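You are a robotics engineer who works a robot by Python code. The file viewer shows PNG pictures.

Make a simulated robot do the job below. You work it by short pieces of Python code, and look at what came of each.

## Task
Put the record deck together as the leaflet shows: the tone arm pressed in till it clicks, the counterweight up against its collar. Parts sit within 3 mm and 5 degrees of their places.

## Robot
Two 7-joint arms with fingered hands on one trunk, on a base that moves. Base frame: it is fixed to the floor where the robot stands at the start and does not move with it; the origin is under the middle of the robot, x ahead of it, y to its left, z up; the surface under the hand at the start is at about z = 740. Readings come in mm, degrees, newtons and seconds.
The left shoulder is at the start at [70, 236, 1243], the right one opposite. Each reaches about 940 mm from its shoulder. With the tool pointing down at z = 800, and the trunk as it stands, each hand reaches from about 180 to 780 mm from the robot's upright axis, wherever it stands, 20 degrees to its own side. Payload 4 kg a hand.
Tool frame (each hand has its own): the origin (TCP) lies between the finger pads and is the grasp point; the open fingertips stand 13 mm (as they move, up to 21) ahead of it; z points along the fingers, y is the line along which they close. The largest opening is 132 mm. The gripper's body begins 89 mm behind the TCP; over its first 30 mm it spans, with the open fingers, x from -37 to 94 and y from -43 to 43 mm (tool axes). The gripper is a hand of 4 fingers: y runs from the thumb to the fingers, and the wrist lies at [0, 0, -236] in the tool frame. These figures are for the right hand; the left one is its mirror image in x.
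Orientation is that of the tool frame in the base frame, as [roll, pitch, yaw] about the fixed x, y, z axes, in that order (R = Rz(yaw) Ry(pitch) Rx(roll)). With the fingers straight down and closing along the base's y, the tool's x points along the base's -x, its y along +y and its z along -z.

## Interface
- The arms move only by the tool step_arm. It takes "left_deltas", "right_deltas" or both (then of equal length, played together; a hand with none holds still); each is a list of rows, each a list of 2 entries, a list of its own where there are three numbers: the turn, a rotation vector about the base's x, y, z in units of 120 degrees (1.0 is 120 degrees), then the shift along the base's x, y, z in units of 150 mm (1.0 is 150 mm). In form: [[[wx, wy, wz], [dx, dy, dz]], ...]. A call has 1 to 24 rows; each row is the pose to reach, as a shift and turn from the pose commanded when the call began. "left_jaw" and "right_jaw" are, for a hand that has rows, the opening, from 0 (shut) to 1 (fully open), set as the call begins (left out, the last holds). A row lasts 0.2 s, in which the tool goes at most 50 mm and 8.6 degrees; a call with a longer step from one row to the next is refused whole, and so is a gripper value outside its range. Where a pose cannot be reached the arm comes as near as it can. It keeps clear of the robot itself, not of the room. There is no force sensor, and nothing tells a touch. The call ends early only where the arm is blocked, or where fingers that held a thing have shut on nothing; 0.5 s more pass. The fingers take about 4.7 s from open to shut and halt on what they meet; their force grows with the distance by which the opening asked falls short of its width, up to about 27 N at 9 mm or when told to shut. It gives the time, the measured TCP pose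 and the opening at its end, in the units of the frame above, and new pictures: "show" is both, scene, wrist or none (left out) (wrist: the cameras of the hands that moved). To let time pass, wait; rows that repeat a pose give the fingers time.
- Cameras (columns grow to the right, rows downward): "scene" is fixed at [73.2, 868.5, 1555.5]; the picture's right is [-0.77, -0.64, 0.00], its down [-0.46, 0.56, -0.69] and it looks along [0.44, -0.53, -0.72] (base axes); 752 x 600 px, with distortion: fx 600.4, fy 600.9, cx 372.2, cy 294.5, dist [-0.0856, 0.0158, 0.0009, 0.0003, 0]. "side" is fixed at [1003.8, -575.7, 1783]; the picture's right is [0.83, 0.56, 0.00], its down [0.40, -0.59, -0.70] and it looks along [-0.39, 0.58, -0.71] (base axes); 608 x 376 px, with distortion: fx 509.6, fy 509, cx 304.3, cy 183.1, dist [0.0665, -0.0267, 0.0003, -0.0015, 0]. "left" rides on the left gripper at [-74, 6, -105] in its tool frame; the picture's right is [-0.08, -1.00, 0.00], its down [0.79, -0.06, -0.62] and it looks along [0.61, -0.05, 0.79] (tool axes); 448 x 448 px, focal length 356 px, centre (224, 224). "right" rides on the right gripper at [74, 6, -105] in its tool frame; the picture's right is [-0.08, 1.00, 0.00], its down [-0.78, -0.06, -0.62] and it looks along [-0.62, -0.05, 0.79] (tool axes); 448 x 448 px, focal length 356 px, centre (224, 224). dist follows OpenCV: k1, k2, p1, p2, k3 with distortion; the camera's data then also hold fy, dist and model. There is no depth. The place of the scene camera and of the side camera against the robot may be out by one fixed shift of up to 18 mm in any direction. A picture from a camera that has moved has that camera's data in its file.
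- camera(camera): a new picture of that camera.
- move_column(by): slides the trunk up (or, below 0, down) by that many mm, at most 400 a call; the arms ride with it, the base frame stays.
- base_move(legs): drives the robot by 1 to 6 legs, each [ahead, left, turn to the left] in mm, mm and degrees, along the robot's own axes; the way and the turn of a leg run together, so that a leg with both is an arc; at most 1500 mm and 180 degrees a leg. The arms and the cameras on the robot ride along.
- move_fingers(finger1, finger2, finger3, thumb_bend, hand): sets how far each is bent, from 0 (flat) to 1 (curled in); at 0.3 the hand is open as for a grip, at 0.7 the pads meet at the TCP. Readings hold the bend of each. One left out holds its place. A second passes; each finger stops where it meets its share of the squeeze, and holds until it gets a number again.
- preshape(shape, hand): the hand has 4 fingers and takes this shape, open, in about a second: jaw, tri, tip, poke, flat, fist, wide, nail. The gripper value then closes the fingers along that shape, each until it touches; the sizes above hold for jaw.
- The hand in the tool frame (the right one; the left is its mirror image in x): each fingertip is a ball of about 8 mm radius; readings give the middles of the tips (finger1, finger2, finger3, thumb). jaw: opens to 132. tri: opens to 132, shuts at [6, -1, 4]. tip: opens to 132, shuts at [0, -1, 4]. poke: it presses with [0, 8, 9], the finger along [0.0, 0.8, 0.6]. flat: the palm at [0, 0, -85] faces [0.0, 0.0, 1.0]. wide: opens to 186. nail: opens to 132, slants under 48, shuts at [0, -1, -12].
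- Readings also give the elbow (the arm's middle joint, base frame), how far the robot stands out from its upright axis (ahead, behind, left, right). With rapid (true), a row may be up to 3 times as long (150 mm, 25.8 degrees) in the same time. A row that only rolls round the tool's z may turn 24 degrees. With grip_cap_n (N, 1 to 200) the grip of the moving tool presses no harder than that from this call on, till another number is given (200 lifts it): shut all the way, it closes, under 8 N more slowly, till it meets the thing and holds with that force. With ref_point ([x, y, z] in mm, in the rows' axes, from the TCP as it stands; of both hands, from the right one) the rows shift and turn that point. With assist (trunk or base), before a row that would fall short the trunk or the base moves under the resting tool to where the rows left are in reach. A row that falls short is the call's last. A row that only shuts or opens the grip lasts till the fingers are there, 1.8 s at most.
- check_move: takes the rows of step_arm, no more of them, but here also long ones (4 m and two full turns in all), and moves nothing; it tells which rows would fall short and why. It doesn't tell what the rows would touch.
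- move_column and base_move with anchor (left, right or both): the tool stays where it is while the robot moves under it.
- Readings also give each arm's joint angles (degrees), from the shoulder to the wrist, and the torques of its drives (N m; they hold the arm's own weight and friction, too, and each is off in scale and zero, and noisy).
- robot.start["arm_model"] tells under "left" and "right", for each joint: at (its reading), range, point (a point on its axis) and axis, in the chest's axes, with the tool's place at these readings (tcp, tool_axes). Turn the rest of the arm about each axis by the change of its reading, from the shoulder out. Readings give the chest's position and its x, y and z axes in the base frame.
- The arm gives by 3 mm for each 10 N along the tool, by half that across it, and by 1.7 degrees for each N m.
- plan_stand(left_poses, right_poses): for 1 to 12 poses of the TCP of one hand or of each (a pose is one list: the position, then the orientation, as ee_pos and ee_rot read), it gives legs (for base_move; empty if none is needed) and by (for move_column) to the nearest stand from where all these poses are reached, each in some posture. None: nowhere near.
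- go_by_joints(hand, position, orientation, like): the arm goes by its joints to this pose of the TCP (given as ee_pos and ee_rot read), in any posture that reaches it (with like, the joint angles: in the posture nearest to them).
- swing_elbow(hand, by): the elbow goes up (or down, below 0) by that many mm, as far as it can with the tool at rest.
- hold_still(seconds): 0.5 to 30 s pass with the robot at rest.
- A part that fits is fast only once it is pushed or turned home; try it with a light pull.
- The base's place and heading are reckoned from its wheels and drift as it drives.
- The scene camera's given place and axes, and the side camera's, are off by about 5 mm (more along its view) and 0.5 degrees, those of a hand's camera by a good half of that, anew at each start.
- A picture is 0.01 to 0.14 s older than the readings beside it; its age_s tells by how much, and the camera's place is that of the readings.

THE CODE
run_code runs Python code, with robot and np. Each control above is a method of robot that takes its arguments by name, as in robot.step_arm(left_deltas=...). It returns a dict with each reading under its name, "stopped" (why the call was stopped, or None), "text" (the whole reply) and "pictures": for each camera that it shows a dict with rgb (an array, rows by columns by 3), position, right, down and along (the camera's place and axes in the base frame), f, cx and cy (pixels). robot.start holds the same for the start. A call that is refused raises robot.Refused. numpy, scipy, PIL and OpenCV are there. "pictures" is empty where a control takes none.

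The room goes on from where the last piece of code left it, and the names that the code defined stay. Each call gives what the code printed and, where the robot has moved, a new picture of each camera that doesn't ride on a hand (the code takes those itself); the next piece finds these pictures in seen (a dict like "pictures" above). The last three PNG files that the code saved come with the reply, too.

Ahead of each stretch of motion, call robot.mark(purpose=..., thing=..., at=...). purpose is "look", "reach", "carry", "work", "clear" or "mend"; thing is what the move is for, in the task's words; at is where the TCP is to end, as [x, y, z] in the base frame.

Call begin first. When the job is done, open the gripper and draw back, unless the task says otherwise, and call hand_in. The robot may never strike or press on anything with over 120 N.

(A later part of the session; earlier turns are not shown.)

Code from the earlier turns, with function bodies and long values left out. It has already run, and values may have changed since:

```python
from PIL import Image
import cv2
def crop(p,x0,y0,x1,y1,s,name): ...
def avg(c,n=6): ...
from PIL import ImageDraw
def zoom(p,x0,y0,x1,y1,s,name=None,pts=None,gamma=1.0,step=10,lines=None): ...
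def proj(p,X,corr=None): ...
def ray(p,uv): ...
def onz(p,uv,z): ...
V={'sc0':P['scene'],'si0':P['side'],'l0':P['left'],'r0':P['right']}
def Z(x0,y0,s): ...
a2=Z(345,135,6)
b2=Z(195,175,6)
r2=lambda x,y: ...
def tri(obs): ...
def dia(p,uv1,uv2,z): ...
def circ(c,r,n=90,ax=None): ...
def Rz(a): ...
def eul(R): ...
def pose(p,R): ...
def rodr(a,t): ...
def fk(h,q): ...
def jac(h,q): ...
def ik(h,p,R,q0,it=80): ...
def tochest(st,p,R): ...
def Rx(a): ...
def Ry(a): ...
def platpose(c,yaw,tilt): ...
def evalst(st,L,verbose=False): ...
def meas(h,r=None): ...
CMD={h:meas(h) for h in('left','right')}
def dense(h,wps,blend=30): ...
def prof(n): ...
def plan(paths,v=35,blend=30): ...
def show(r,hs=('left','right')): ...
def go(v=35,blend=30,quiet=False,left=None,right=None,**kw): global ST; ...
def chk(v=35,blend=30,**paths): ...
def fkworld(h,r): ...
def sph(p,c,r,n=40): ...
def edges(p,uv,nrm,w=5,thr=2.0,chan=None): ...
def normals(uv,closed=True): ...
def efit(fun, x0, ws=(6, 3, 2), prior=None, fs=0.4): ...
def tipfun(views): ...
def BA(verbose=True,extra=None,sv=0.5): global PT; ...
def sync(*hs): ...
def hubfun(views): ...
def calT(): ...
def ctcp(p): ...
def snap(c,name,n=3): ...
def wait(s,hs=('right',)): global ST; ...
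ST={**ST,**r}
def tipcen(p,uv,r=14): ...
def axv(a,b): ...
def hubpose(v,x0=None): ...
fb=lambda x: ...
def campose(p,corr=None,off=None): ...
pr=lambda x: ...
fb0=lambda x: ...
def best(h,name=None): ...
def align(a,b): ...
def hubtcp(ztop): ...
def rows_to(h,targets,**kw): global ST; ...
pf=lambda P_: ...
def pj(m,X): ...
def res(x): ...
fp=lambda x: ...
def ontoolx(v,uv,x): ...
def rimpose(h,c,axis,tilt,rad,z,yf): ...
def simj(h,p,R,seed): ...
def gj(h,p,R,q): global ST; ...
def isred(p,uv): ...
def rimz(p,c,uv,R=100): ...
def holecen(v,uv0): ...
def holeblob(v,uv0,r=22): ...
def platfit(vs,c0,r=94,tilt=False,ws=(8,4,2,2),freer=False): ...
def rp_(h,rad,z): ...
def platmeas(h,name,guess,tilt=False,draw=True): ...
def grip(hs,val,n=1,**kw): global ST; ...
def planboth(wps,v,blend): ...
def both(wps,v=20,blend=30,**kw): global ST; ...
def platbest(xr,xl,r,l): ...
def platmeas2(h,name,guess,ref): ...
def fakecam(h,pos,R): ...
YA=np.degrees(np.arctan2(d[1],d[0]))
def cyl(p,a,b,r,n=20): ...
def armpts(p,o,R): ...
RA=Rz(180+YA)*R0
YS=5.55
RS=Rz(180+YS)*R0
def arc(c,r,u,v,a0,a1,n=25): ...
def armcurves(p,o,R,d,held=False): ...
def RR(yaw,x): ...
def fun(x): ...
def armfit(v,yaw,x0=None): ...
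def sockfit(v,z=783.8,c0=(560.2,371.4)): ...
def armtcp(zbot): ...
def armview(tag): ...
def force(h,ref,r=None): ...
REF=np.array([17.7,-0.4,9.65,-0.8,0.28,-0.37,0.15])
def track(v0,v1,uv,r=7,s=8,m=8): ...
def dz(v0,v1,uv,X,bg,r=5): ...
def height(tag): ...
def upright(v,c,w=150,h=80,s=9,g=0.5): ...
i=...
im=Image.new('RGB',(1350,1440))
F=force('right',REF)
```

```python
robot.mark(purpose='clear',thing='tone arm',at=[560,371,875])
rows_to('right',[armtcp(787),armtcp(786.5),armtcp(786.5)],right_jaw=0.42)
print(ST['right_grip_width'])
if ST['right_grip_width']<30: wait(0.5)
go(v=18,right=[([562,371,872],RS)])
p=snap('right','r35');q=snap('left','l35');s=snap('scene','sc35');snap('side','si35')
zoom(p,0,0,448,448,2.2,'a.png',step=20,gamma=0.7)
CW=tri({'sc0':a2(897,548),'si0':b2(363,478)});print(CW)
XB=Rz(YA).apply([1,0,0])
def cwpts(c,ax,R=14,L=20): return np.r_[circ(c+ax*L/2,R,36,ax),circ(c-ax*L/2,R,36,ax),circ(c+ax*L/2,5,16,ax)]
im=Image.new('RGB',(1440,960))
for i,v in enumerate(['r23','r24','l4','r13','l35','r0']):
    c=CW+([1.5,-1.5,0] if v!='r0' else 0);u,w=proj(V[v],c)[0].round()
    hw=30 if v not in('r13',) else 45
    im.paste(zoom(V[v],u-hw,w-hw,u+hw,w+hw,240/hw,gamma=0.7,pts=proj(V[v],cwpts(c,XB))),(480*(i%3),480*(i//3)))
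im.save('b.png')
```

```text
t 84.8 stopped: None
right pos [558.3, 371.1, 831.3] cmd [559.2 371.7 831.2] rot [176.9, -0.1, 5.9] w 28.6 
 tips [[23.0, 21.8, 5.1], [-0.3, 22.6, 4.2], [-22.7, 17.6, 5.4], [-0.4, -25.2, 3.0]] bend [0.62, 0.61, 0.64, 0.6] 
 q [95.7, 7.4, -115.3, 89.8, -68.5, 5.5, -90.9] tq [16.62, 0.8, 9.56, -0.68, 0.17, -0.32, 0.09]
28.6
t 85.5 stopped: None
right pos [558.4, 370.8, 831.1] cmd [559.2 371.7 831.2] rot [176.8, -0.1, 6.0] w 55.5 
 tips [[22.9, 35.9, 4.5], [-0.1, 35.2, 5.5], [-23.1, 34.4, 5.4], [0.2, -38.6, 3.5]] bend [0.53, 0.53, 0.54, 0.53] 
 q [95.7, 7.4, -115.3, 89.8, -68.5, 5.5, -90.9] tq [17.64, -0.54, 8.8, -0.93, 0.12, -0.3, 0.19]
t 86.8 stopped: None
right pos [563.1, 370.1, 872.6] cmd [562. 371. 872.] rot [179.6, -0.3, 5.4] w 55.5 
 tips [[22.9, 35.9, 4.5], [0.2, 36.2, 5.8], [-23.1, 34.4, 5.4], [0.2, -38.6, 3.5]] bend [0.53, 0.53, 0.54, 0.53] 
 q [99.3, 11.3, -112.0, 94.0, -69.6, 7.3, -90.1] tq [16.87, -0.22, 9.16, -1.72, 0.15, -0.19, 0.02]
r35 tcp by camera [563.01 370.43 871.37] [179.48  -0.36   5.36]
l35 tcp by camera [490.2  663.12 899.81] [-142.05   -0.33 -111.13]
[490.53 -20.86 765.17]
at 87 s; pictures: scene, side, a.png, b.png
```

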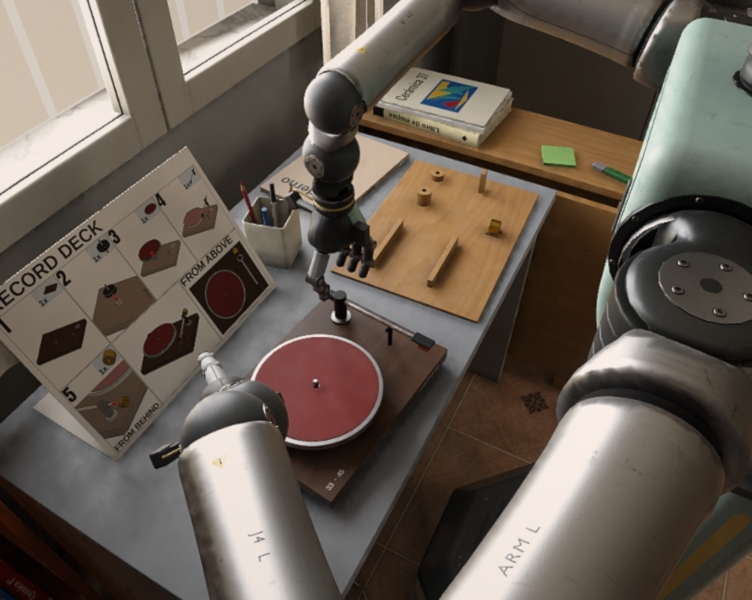

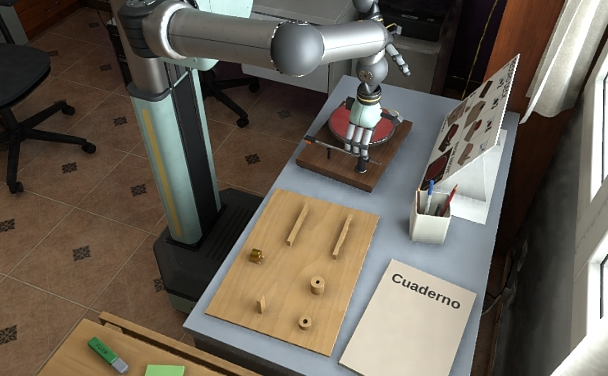

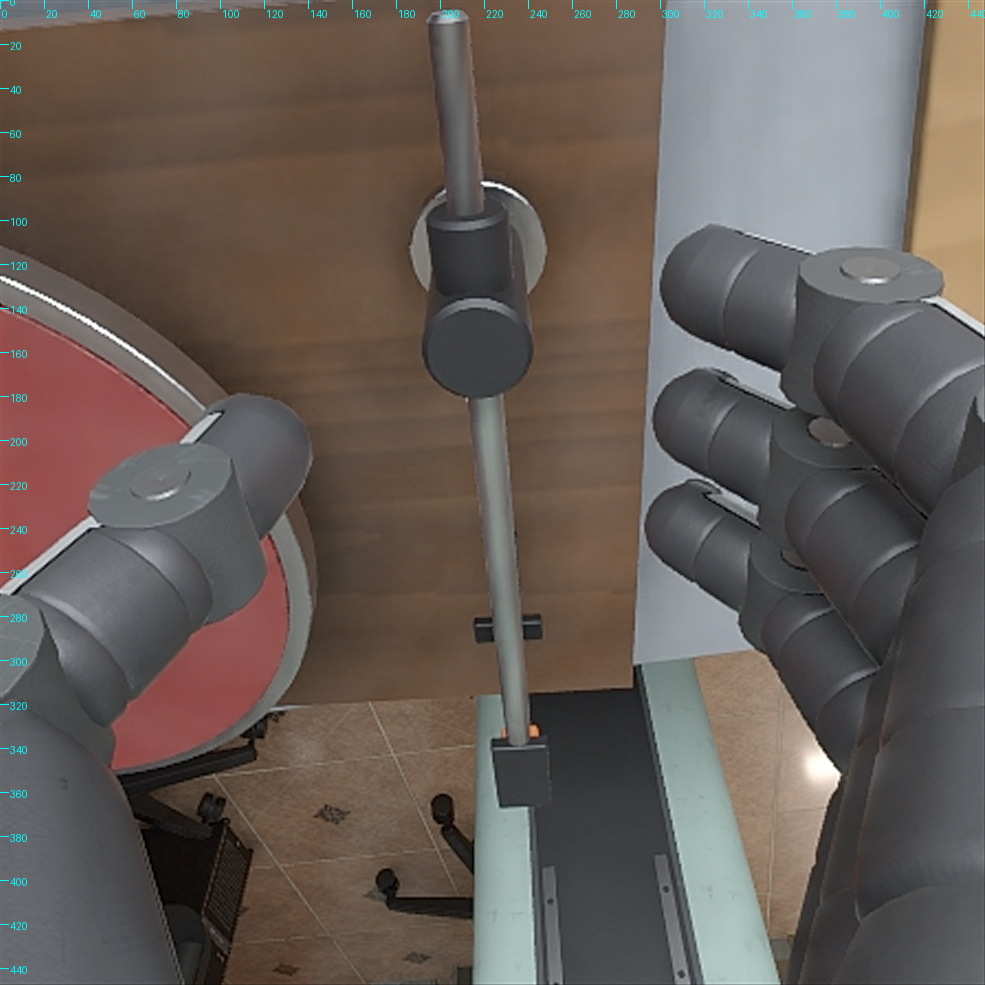

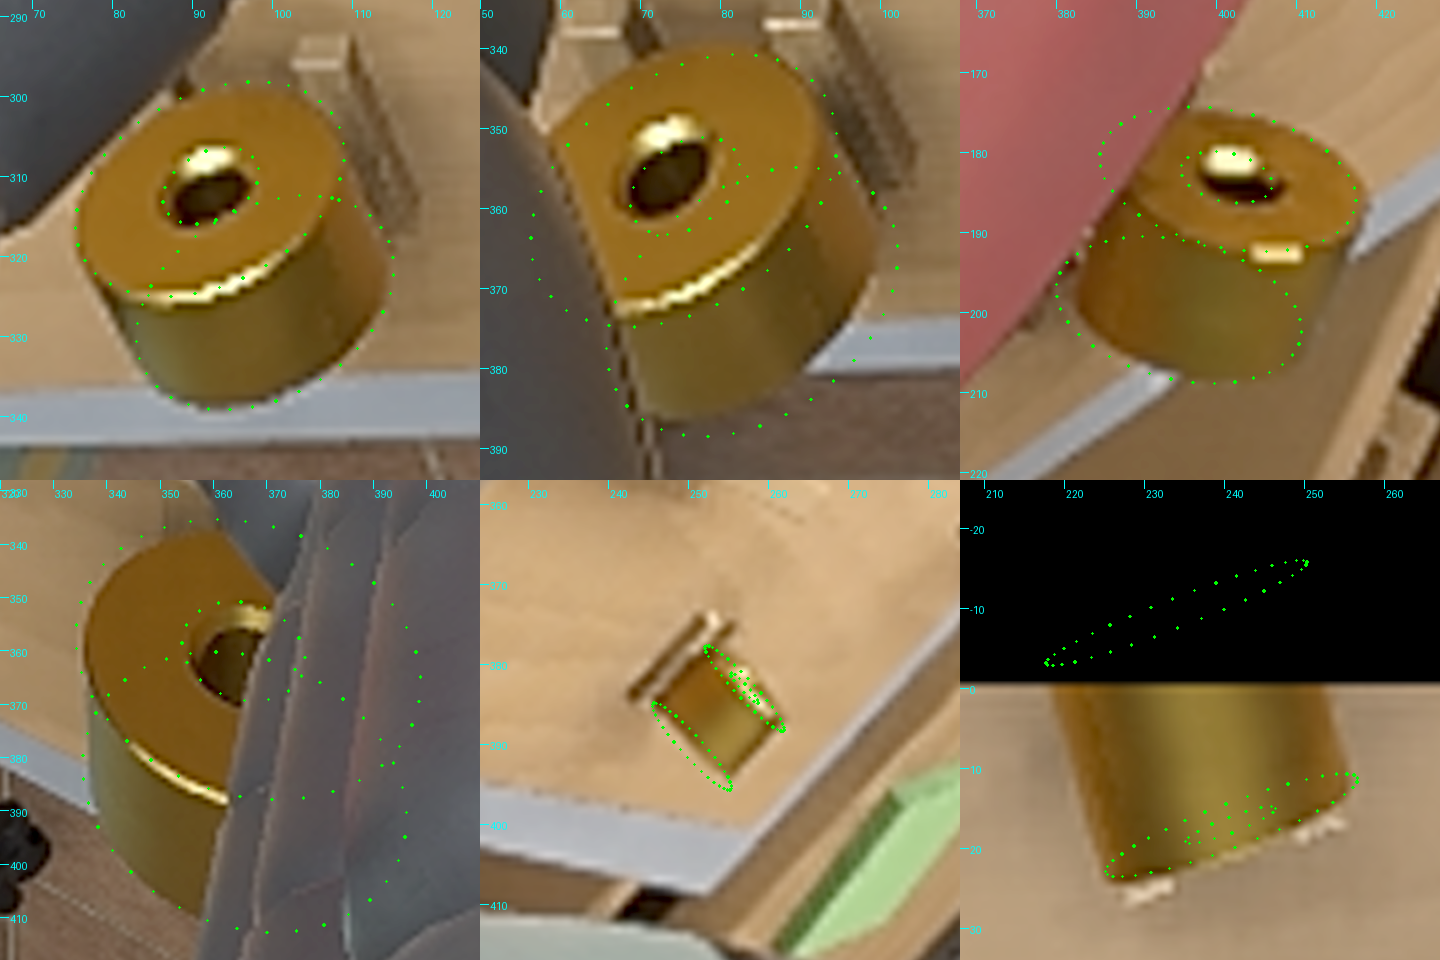

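```python
x35=armfit('r35',YS,np.r_[onz(V['r35'],(217,161),836),0,0.5,0]);print(x35,V['r35']['tcp'][0],V['r35']['raw'][0])
CW=np.array([492,-22.4,765.0])
robot.mark(purpose='reach',thing='counterweight',at=[492,-22,769])
r=robot.preshape(shape='tip',hand='right');ST={**ST,**r};show(ST,['right'])
go(v=40,blend=50,right=[([505,40,858],RA),([492,-23,808],RA)],right_jaw=0.38)
p=snap('right','r36')
zoom(p,0,0,448,448,2.5,'a.png',step=20,gamma=0.7,pts=proj(p,cwpts(CW,XB)))
```

```text
efit n 296 median abs 0.26
[561.36 371.41 836.46   0.29   0.93  -0.06] [563.01 370.43 871.37] [563.1 370.1 872.6]
t 87.7 stopped: None
right pos [562.6, 370.0, 871.5] cmd [562. 371. 872.] rot [179.5, -0.2, 5.4] w 131.5 
 tips [[22.9, 94.6, -6.3], [-0.6, 72.9, 6.3], [-23.0, 97.8, -8.4], [1.2, -71.2, 5.2]] bend [0.1, 0.3, 0.05, 0.32] 
 q [99.3, 11.3, -112.1, 94.0, -69.6, 7.3, -90.2] tq [16.91, -0.59, 9.68, -1.61, 0.34, -0.25, -0.01]
t 91.5 stopped: None
right pos [492.7, -22.5, 805.4] cmd [492. -23. 808.] rot [179.7, -0.1, 13.7] w 51.2 
 tips [[23.0, 101.1, -11.1], [-0.2, 32.6, 4.9], [-23.6, 100.8, -9.6], [-0.1, -34.5, 2.7]] bend [0.02, 0.55, 0.02, 0.54] 
 q [97.7, 79.1, -123.5, 124.1, -67.2, -13.2, -138.8] tq [7.16, -2.23, 8.32, 1.51, 0.31, -0.25, 0.08]
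r36 tcp by camera [491.91 -24.16 806.22] [179.85  -0.12  13.65]
at 92 s; pictures: scene, side, a.png
```

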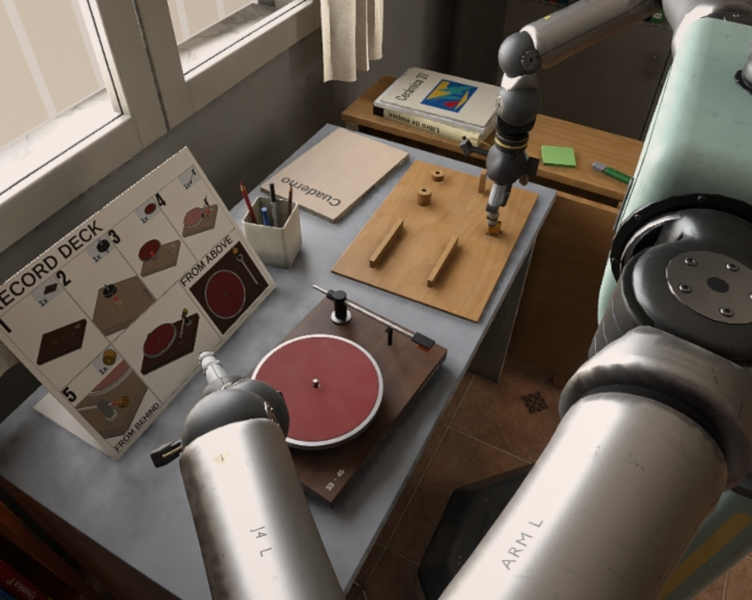

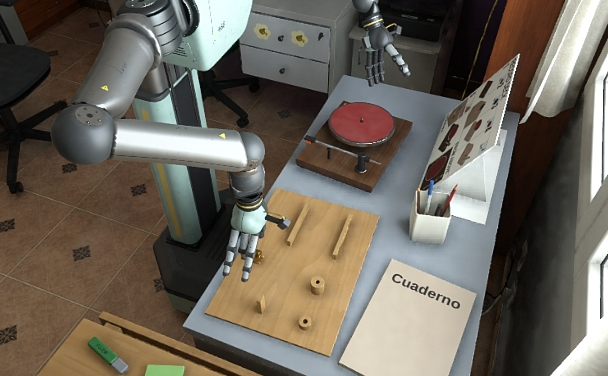

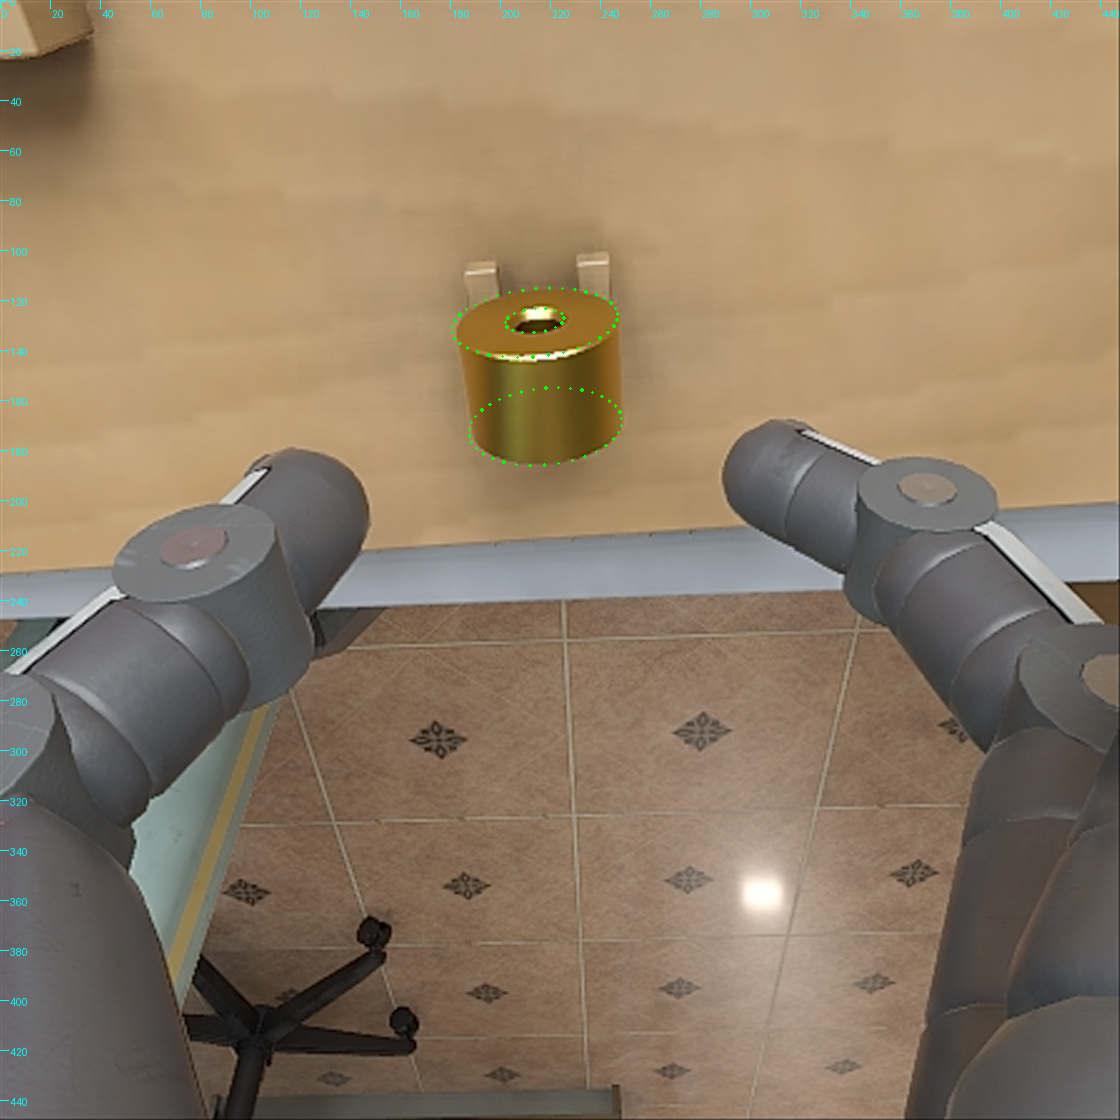

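```python
go(v=10,right=[([491.9,-23.3,769.0],RA)])
p=snap('right','r37')
def cwcurves(p,c,R,d,held=False):
    Rr,L,ch=d;X,Y,Zz=R.as_matrix().T
    C=[arc(c+X*(L/2),Rr-ch,-Zz,Y,-60,60,30),arc(c-X*(L/2-ch),Rr,Zz,Y,-60,60,30),arc(c+X*(L/2-ch),Rr,Zz,Y,-60,60,30)]
    if not held: C+=cyl(p,c-X*7,c+X*7,Rr,15)
    else: C+=[arc(c+X*(L/2-ch),Rr,Y,Zz,-25,5,8),arc(c+X*(L/2-ch),Rr,-Y,Zz,-25,5,8)]
    return [dict(p=p,uv=proj(p,k),closed=False) for k in C]
def fun(x): return cwcurves(V['r36'],x[:3],RR(YA,[0,0,x[6]]),[14,x[7],x[8]])+cwcurves(V['r37'],x[3:6],RR(YA,[0,0,x[6]]),[14,x[7],x[8]])
xc=efit(fun,np.r_[CW,CW,0,20,0.8],ws=(6,4,2,2));print(xc)
tp,tR=p['tcp'];print('in tool',tR.inv().apply(xc[3:6]-tp))
zoom(p,120,130,320,270,6,'a.png',gamma=0.7,pts=np.concatenate([k['uv'][::2] for k in fun(xc)[5:]]))
```

```text
t 93.3 stopped: None
right pos [492.5, -23.4, 769.2] cmd [491.9 -23.3 769. ] rot [179.7, -0.1, 13.7] w 51.2 
 tips [[22.9, 102.1, -12.0], [-0.2, 32.6, 4.9], [-23.6, 100.8, -9.6], [-0.1, -34.5, 2.7]] bend [0.01, 0.55, 0.02, 0.54] 
 q [92.0, 76.2, -125.1, 120.2, -60.2, -15.8, -141.0] tq [8.11, -1.06, 8.96, 1.66, 0.32, -0.32, 0.14]
r37 tcp by camera [491.4  -23.52 766.79] [179.88  -0.06  13.64]
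efit n 240 median abs 0.24
[490.28 -23.03 761.82 490.13 -23.35 761.51  -0.18  21.7    1.09]
in tool [-1.19 -0.48  5.28]
at 93 s; pictures: scene, side, a.png
```

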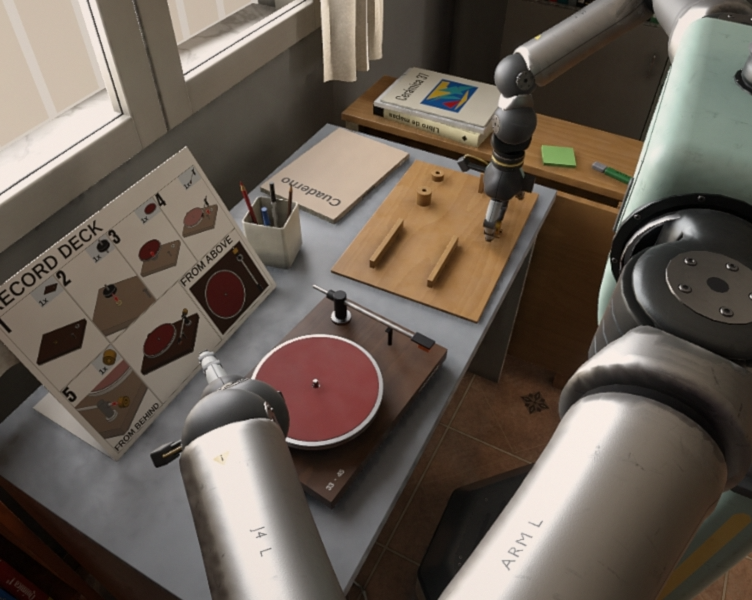

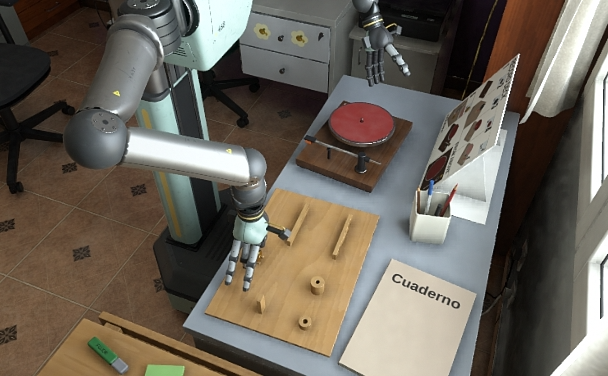

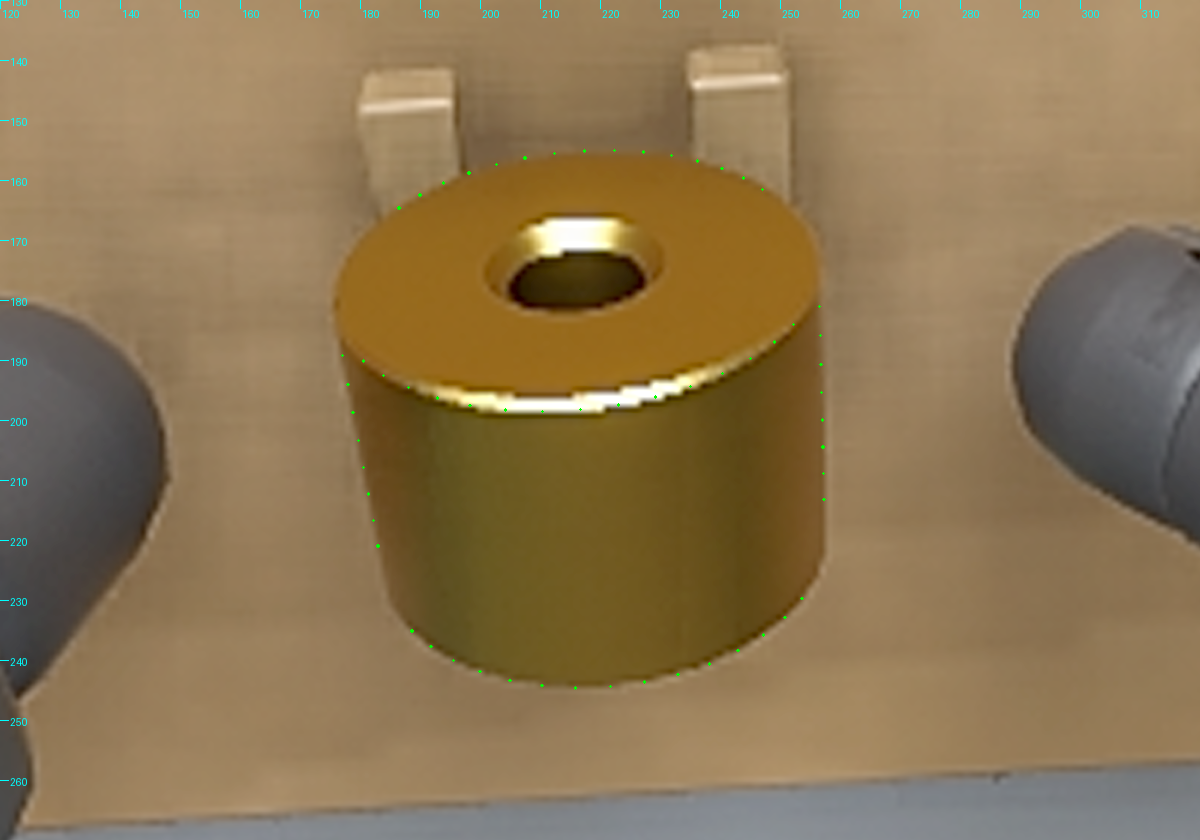

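```python
grip(['right'],0)
DC=[14,xc[7],xc[8]]
def cwfit(v,c_tool=(-1.2,-0.5,5.3),ang=(0,0)):
    p=V[v];tp,tR=p['tcp'];Rt=tR*Rx(180)
    f=lambda x:cwcurves(p,tp+tR.apply(x[:3]),Rt*Rz(x[4])*Ry(x[3]),DC,True)
    x=efit(f,np.r_[c_tool,ang],ws=(6,4,2,2));print(v,'weight in tool',x[:3],'pitch,yaw',x[3:])
    return x,np.concatenate([k['uv'][::2] for k in f(x)])
p=snap('right','r38');x,pts=cwfit('r38');zoom(p,120,130,320,270,6,'a.png',gamma=0.7,pts=pts)
if 20<ST['right_grip_width']<29 and abs(x[2]-5)<4:
    robot.mark(purpose='carry',thing='counterweight',at=[596,375,828])
    go(v=12,right=[(CMD['right'][0]+[0,0,40],RA)])
    p=snap('right','r39');x,pts=cwfit('r39');zoom(p,120,130,320,270,6,'b.png',gamma=0.7,pts=pts)
```

```text
t 95.4 stopped: None
right pos [492.6, -23.4, 769.2] cmd [491.9 -23.3 769. ] rot [179.7, -0.1, 13.7] w 25.0 
 tips [[23.4, 93.4, -4.2], [0.3, 17.9, 3.6], [-22.9, 90.1, -2.9], [0.9, -21.9, 2.5]] bend [0.11, 0.65, 0.14, 0.62] 
 q [92.0, 76.2, -125.1, 120.2, -60.2, -15.8, -141.1] tq [7.59, -1.53, 8.86, 2.12, 0.4, -0.23, 0.08]
r38 tcp by camera [491.52 -23.48 766.77] [179.89  -0.08  13.63]
efit n 106 median abs 0.19
r38 weight in tool [-0.82 -1.09  4.04] pitch,yaw [-0.07 -0.21]
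t 96.9 stopped: None
right pos [493.2, -24.4, 808.4] cmd [491.9 -23.3 809. ] rot [179.7, -0.1, 13.6] w 25.0 
 tips [[22.9, 77.8, 3.0], [0.3, 17.9, 3.6], [-23.5, 79.4, 3.9], [0.9, -21.9, 2.5]] bend [0.27, 0.65, 0.25, 0.62] 
 q [96.5, 79.5, -121.6, 124.3, -68.0, -13.2, -138.8] tq [7.18, -3.17, 9.19, 2.01, 0.35, -0.11, 0.16]
r39 tcp by camera [493.13 -24.76 808.27] [179.86  -0.08  13.65]
efit n 106 median abs 0.23
r39 weight in tool [-0.72 -0.95  3.87] pitch,yaw [-0.   -0.22]
at 97 s; pictures: scene, side, a.png, b.png
```

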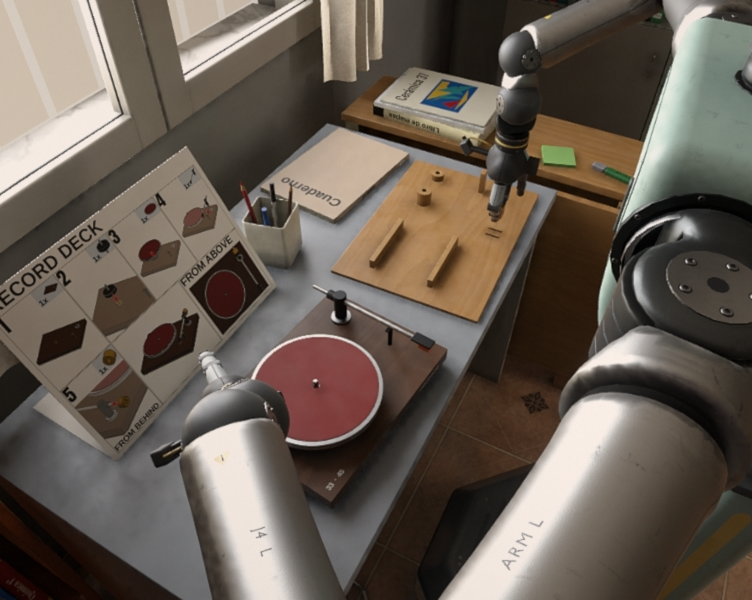

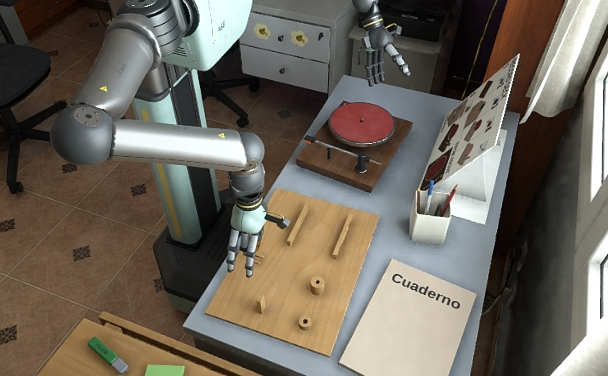

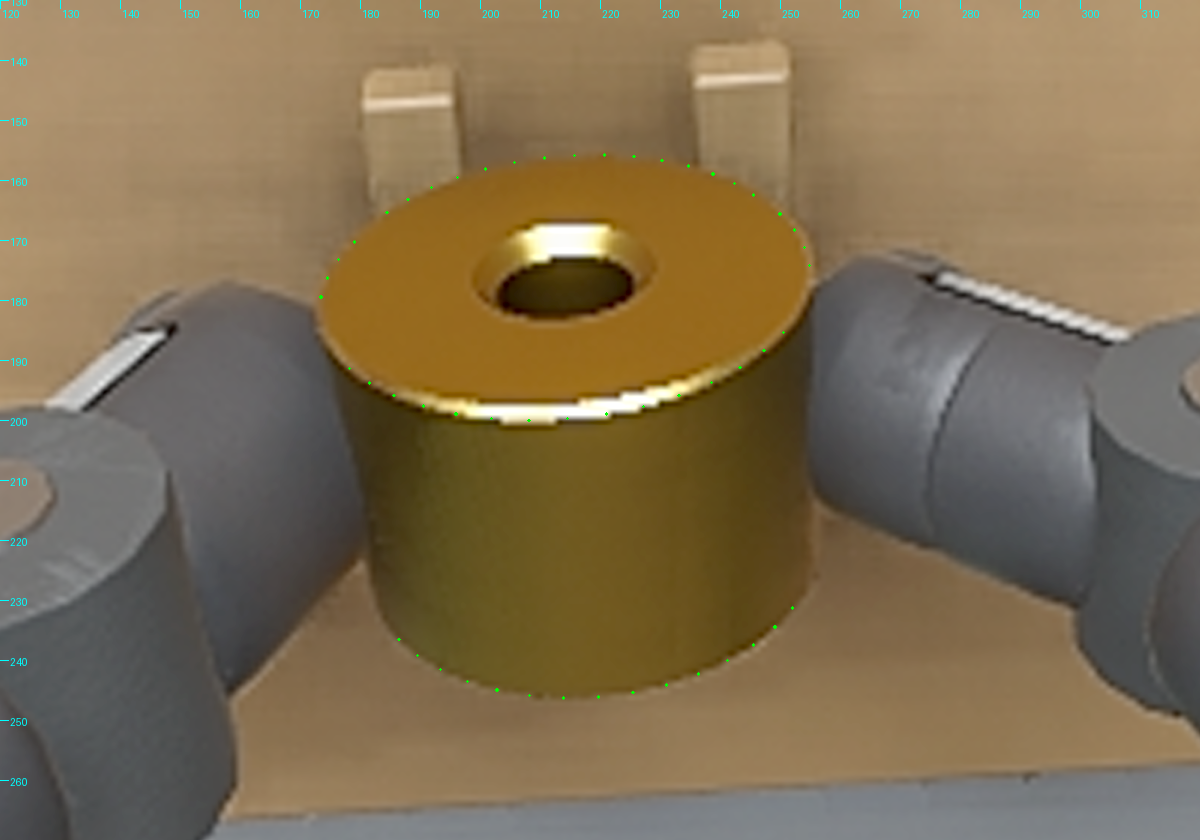

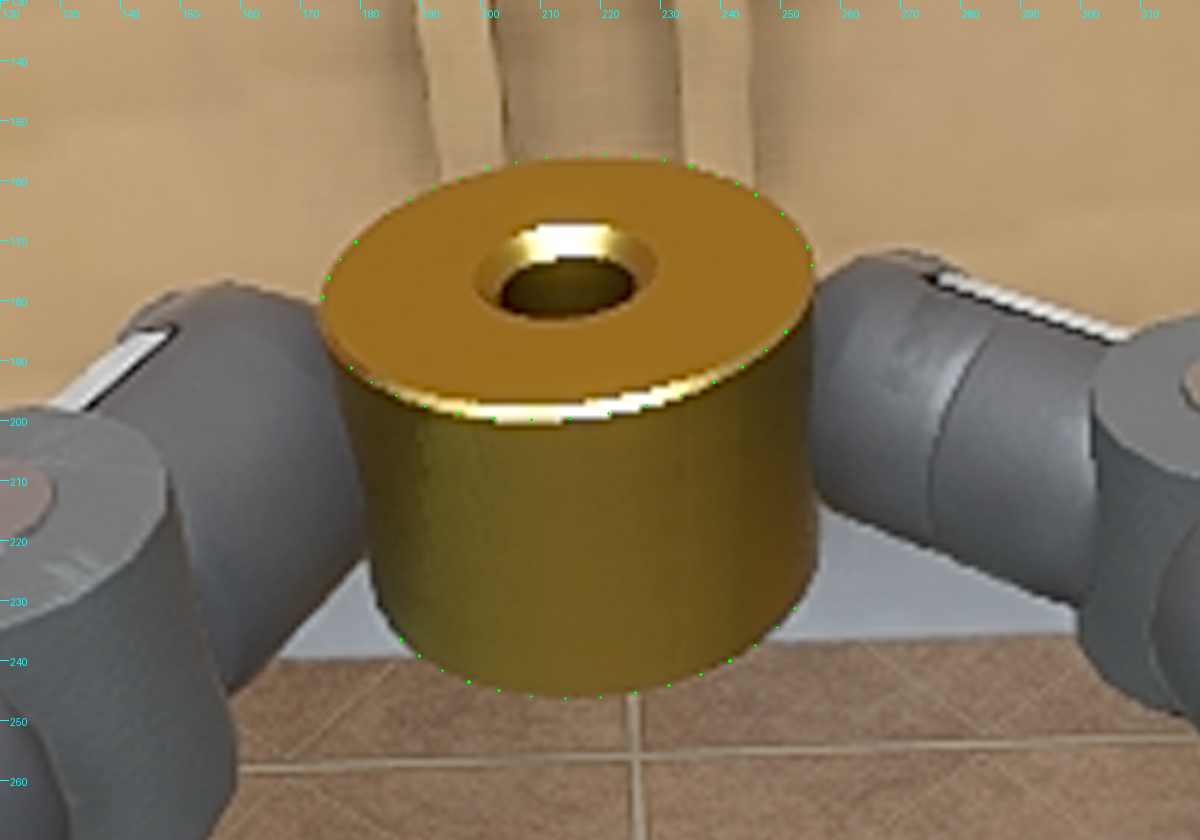

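```python
pens=[tri({'sc0':a,'si0':b}) for a,b in[((292,181),(417,188)),((264,208),(431,181))]];print(pens)
XS=Rz(YS).apply([1,0,0]);YSv=Rz(YS).apply([0,1,0])
AXP=np.array([561.2,371.3,823.8]);W_t=np.array([-0.75,-1.0,3.9])
RW=Rz(0.2)*RS
def wtcp(s): return AXP+XS*s-RW.apply(W_t)
path=[([575,190,845],RW),(wtcp(86)+[-2,-45,4],RW),(wtcp(86),RW)]
pts,us,s_,sl=dense('right',path,40);cam=pts+sl(us).apply([80,6,-105])
print('camera to pen tops',[np.linalg.norm(cam-k,axis=1).min().round() for k in pens],wtcp(86))
chk(v=40,blend=40,right=path+[(wtcp(34),RW)])
if min(np.linalg.norm(cam-k,axis=1).min() for k in pens)>45:
    robot.mark(purpose='carry',thing='counterweight',at=wtcp(35).round(0).tolist())
    go(v=30,blend=40,right=path)
    p=snap('right','r40');q=snap('left','l40');s=snap('scene','sc40');x,pts=cwfit('r40')
    zoom(p,0,0,448,448,2.5,'a.png',step=20,gamma=0.7,pts=np.r_[pts,proj(p,armpts(p,AXP+[0,0,12],Rz(YS)))])
    upright('l40',AXP+XS*85-[0,0,40],130,80,10).save('b.png')
    zoom(s,270,240,370,330,10,'c.png',gamma=0.7)
```

```text
[array([763.53, 267.34, 912.21]), array([773.56, 333.07, 885.75])]
camera to pen tops [np.float64(70.0), np.float64(71.0)] [647.64 378.7  827.7 ]
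every row is in reach
right fingertips at the last pose, as now bent (base frame): [[626.0, 298.0, 825.0], [597.0, 355.0, 824.0], [581.0, 292.0, 824.0], [594.0, 394.0, 824.0]]
t 101.5 stopped: None
right pos [647.9, 379.4, 826.5] cmd [647.6 378.7 827.7] rot [179.7, -0.3, 5.9] w 25.0 
 tips [[22.9, 77.8, 3.0], [0.3, 17.9, 3.6], [-23.5, 79.4, 3.9], [0.9, -21.9, 2.5]] bend [0.27, 0.65, 0.26, 0.62] 
 q [91.8, 6.2, -113.2, 69.2, -68.9, 9.1, -108.5] tq [21.07, -0.55, 9.21, -1.62, 0.3, -0.1, 0.0]
r40 tcp by camera [646.36 377.26 826.62] [179.72  -0.18   5.8 ]
l40 tcp by camera [490.22 662.84 900.  ] [-142.05   -0.31 -111.13]
efit n 106 median abs 0.22
r40 weight in tool [-0.73 -0.91  3.81] pitch,yaw [ 0.18 -0.25]
at 101 s; pictures: scene, side, a.png, b.png, c.png
```

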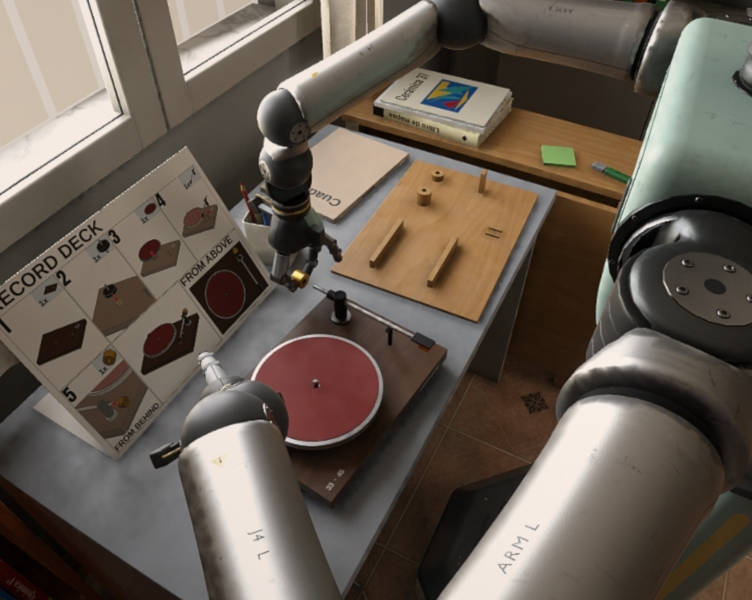

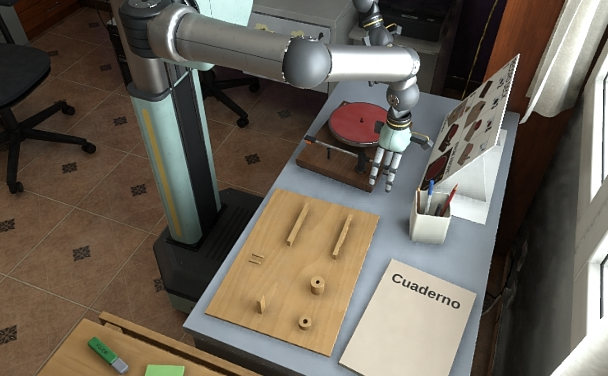

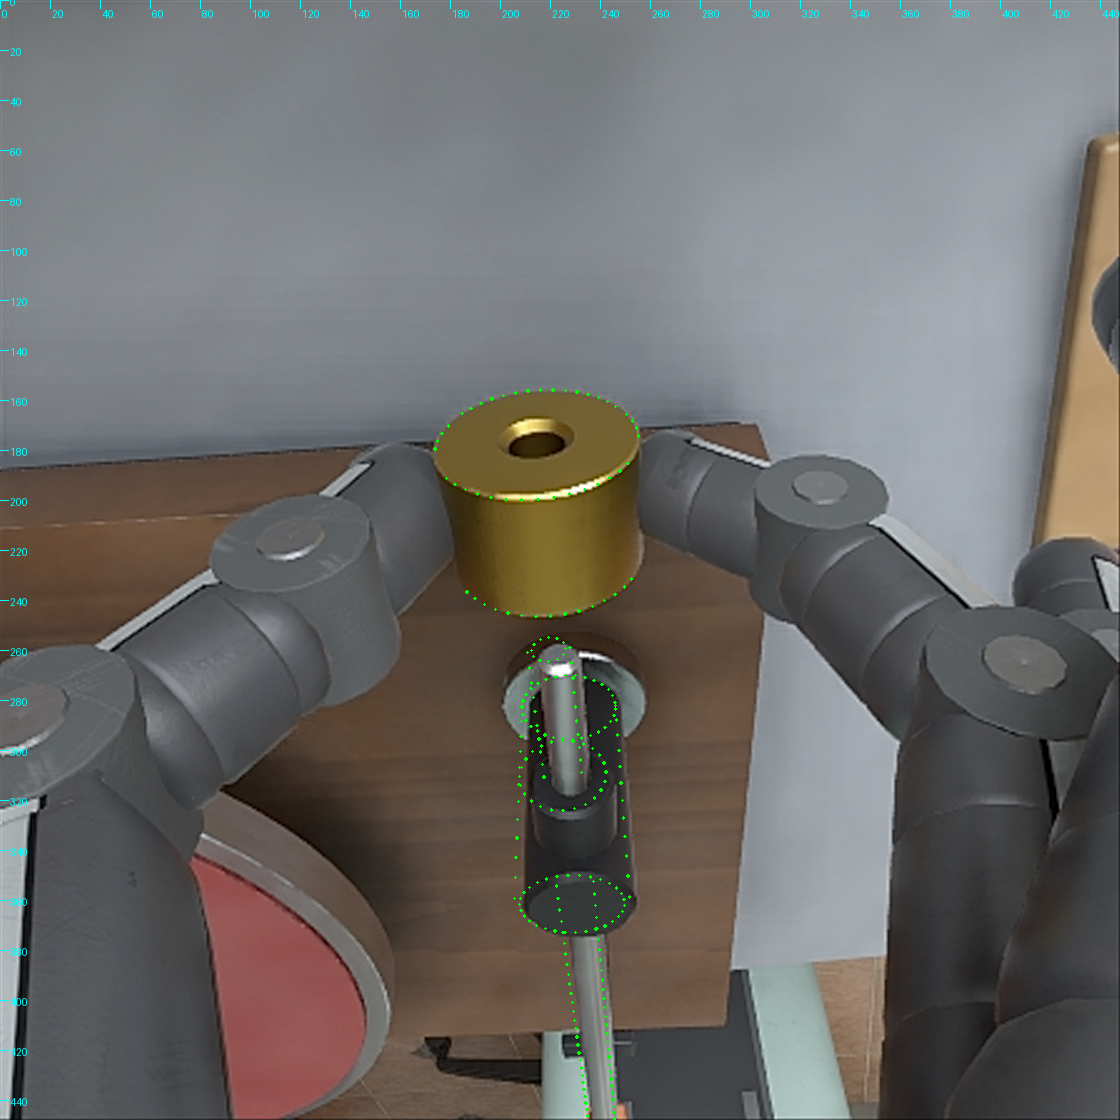

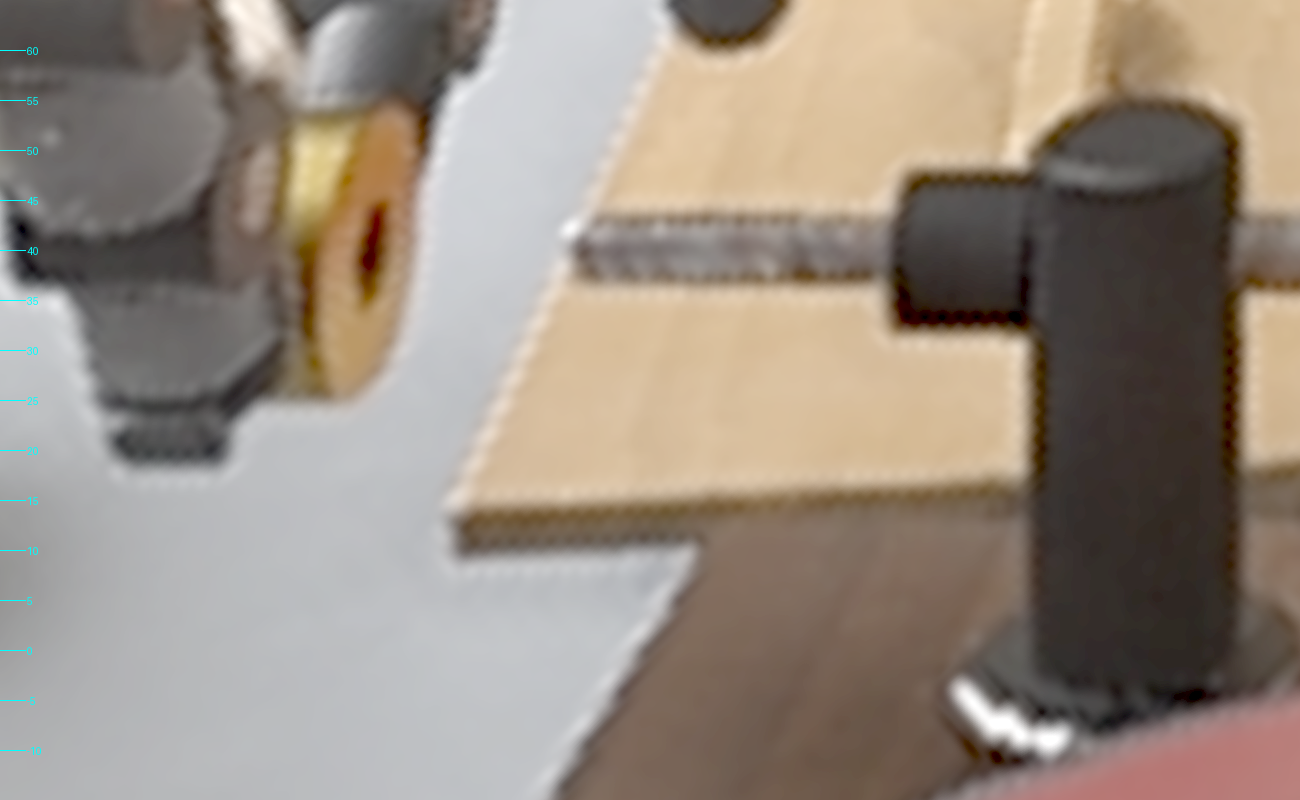

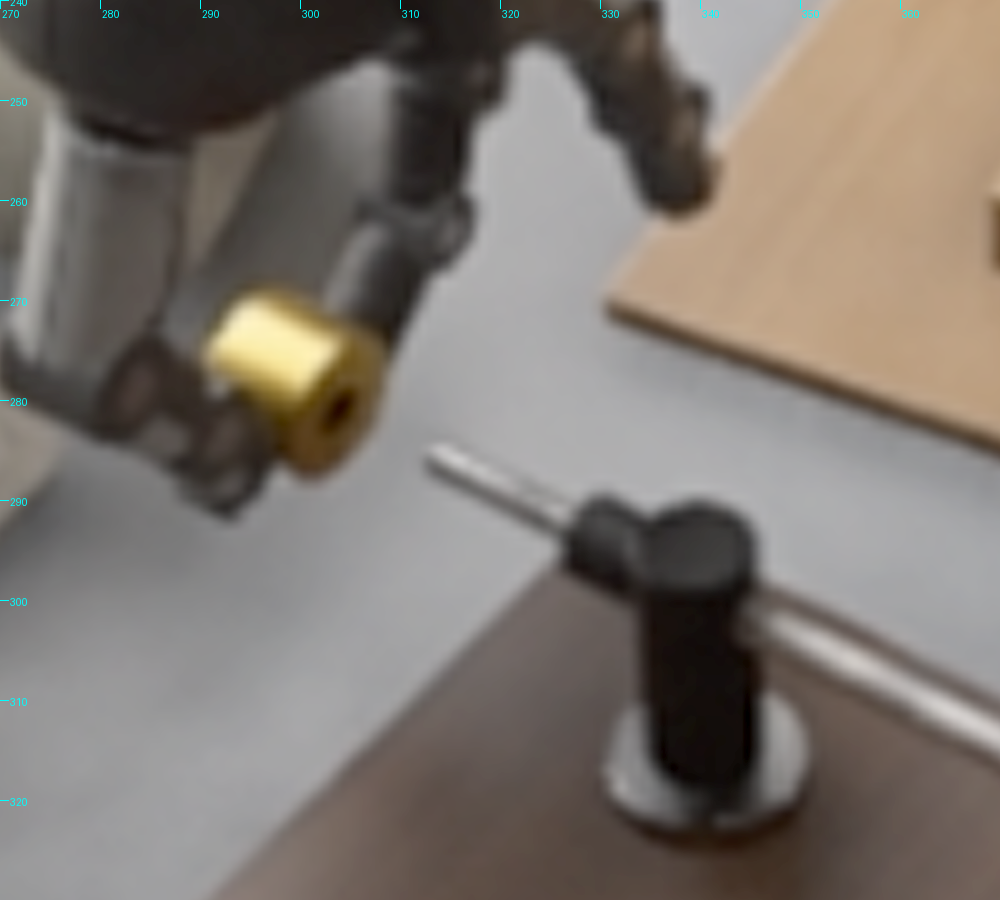

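```python
REF2=np.array(ST['right_joint torques'])
AXP+=[0,0.2,0.1]
robot.mark(purpose='work',thing='counterweight',at=wtcp(35).round(0).tolist())
def wview(tag):
    p=snap('right','r'+tag);q=snap('left','l'+tag);s=snap('scene','sc'+tag);x,pts=cwfit('r'+tag,W_t)
    e=best('right','r'+tag)[0]-CMD['right'][0];print('lag along/side/up',np.round([e@XS,e@YSv,e[2]],2))
    pl=track('sc35','sc'+tag,(446,349),8),track('sc35','sc'+tag,(335,490),12),track('sc35','sc'+tag,(424,341),12);print('plinth, headshell px',pl)
    zoom(p,100,120,340,360,4,'a.png',step=20,gamma=0.7)
    upright('l'+tag,AXP+XS*70-[0,0,40],130,80,10).save('b.png')
    zoom(s,280,250,380,340,10,'c.png',gamma=0.7)
    return e@XS,x,np.abs(pl).max()
go(v=5,right=[(wtcp(60),RW)])
lag,x,mv=wview('41');print('F',force('right',REF2))
if lag<2.5 and abs(x[3])<4 and mv<0.5:
    go(v=5,right=[(wtcp(36),RW)])
    lag,x,mv=wview('42');print('F',force('right',REF2*0.4+REF*0.6))
```

```text
t 103.4 stopped: None
right pos [620.6, 375.9, 828.1] cmd [621.8 376.4 827.8] rot [179.7, -0.3, 5.9] w 24.6 
 tips [[22.9, 77.8, 3.0], [0.3, 17.9, 3.6], [-23.0, 78.5, 3.9], [0.9, -21.9, 2.5]] bend [0.27, 0.65, 0.27, 0.62] 
 q [91.9, 8.5, -111.7, 76.7, -69.5, 6.2, -103.9] tq [19.23, -0.67, 9.94, -1.38, 0.29, -0.09, 0.02]
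r41 tcp by camera [619.8  376.23 826.85] [179.81  -0.32   5.83]
l41 tcp by camera [490.12 662.84 900.  ] [-142.04   -0.31 -111.13]
efit n 106 median abs 0.23
r41 weight in tool [-0.46 -0.74  3.54] pitch,yaw [-0.   -0.16]
lag along/side/up [-1.59 -0.17 -0.33]
plinth, headshell px (array([0., 0.]), array([0., 0.]), array([0.12, 0.  ]))
F [ 0.49 -0.37  2.11]
t 105.3 stopped: None
right pos [596.7, 372.8, 829.1] cmd [597.9 374.1 827.8] rot [179.7, -0.3, 5.9] w 24.6 
 tips [[22.9, 77.8, 3.0], [0.3, 17.9, 3.6], [-23.0, 78.5, 3.9], [0.9, -21.9, 2.5]] bend [0.27, 0.65, 0.27, 0.62] 
 q [91.8, 10.1, -110.8, 82.6, -69.9, 3.8, -99.9] tq [17.52, 0.45, 9.83, -0.51, 0.01, -0.22, 0.01]
r42 tcp by camera [597.11 372.59 827.42] [179.71  -0.26   5.85]
l42 tcp by camera [490.21 663.03 899.91] [-142.05   -0.33 -111.13]
efit n 106 median abs 0.24
r42 weight in tool [-0.53 -0.77  3.72] pitch,yaw [-0.3  -0.26]
lag along/side/up [-1.1  -1.27  0.46]
plinth, headshell px (array([0., 0.]), array([0., 0.]), array([0., 0.]))
F [0.59 0.77 1.3 ]
at 105 s; pictures: scene, side, a.png, b.png, c.png
```

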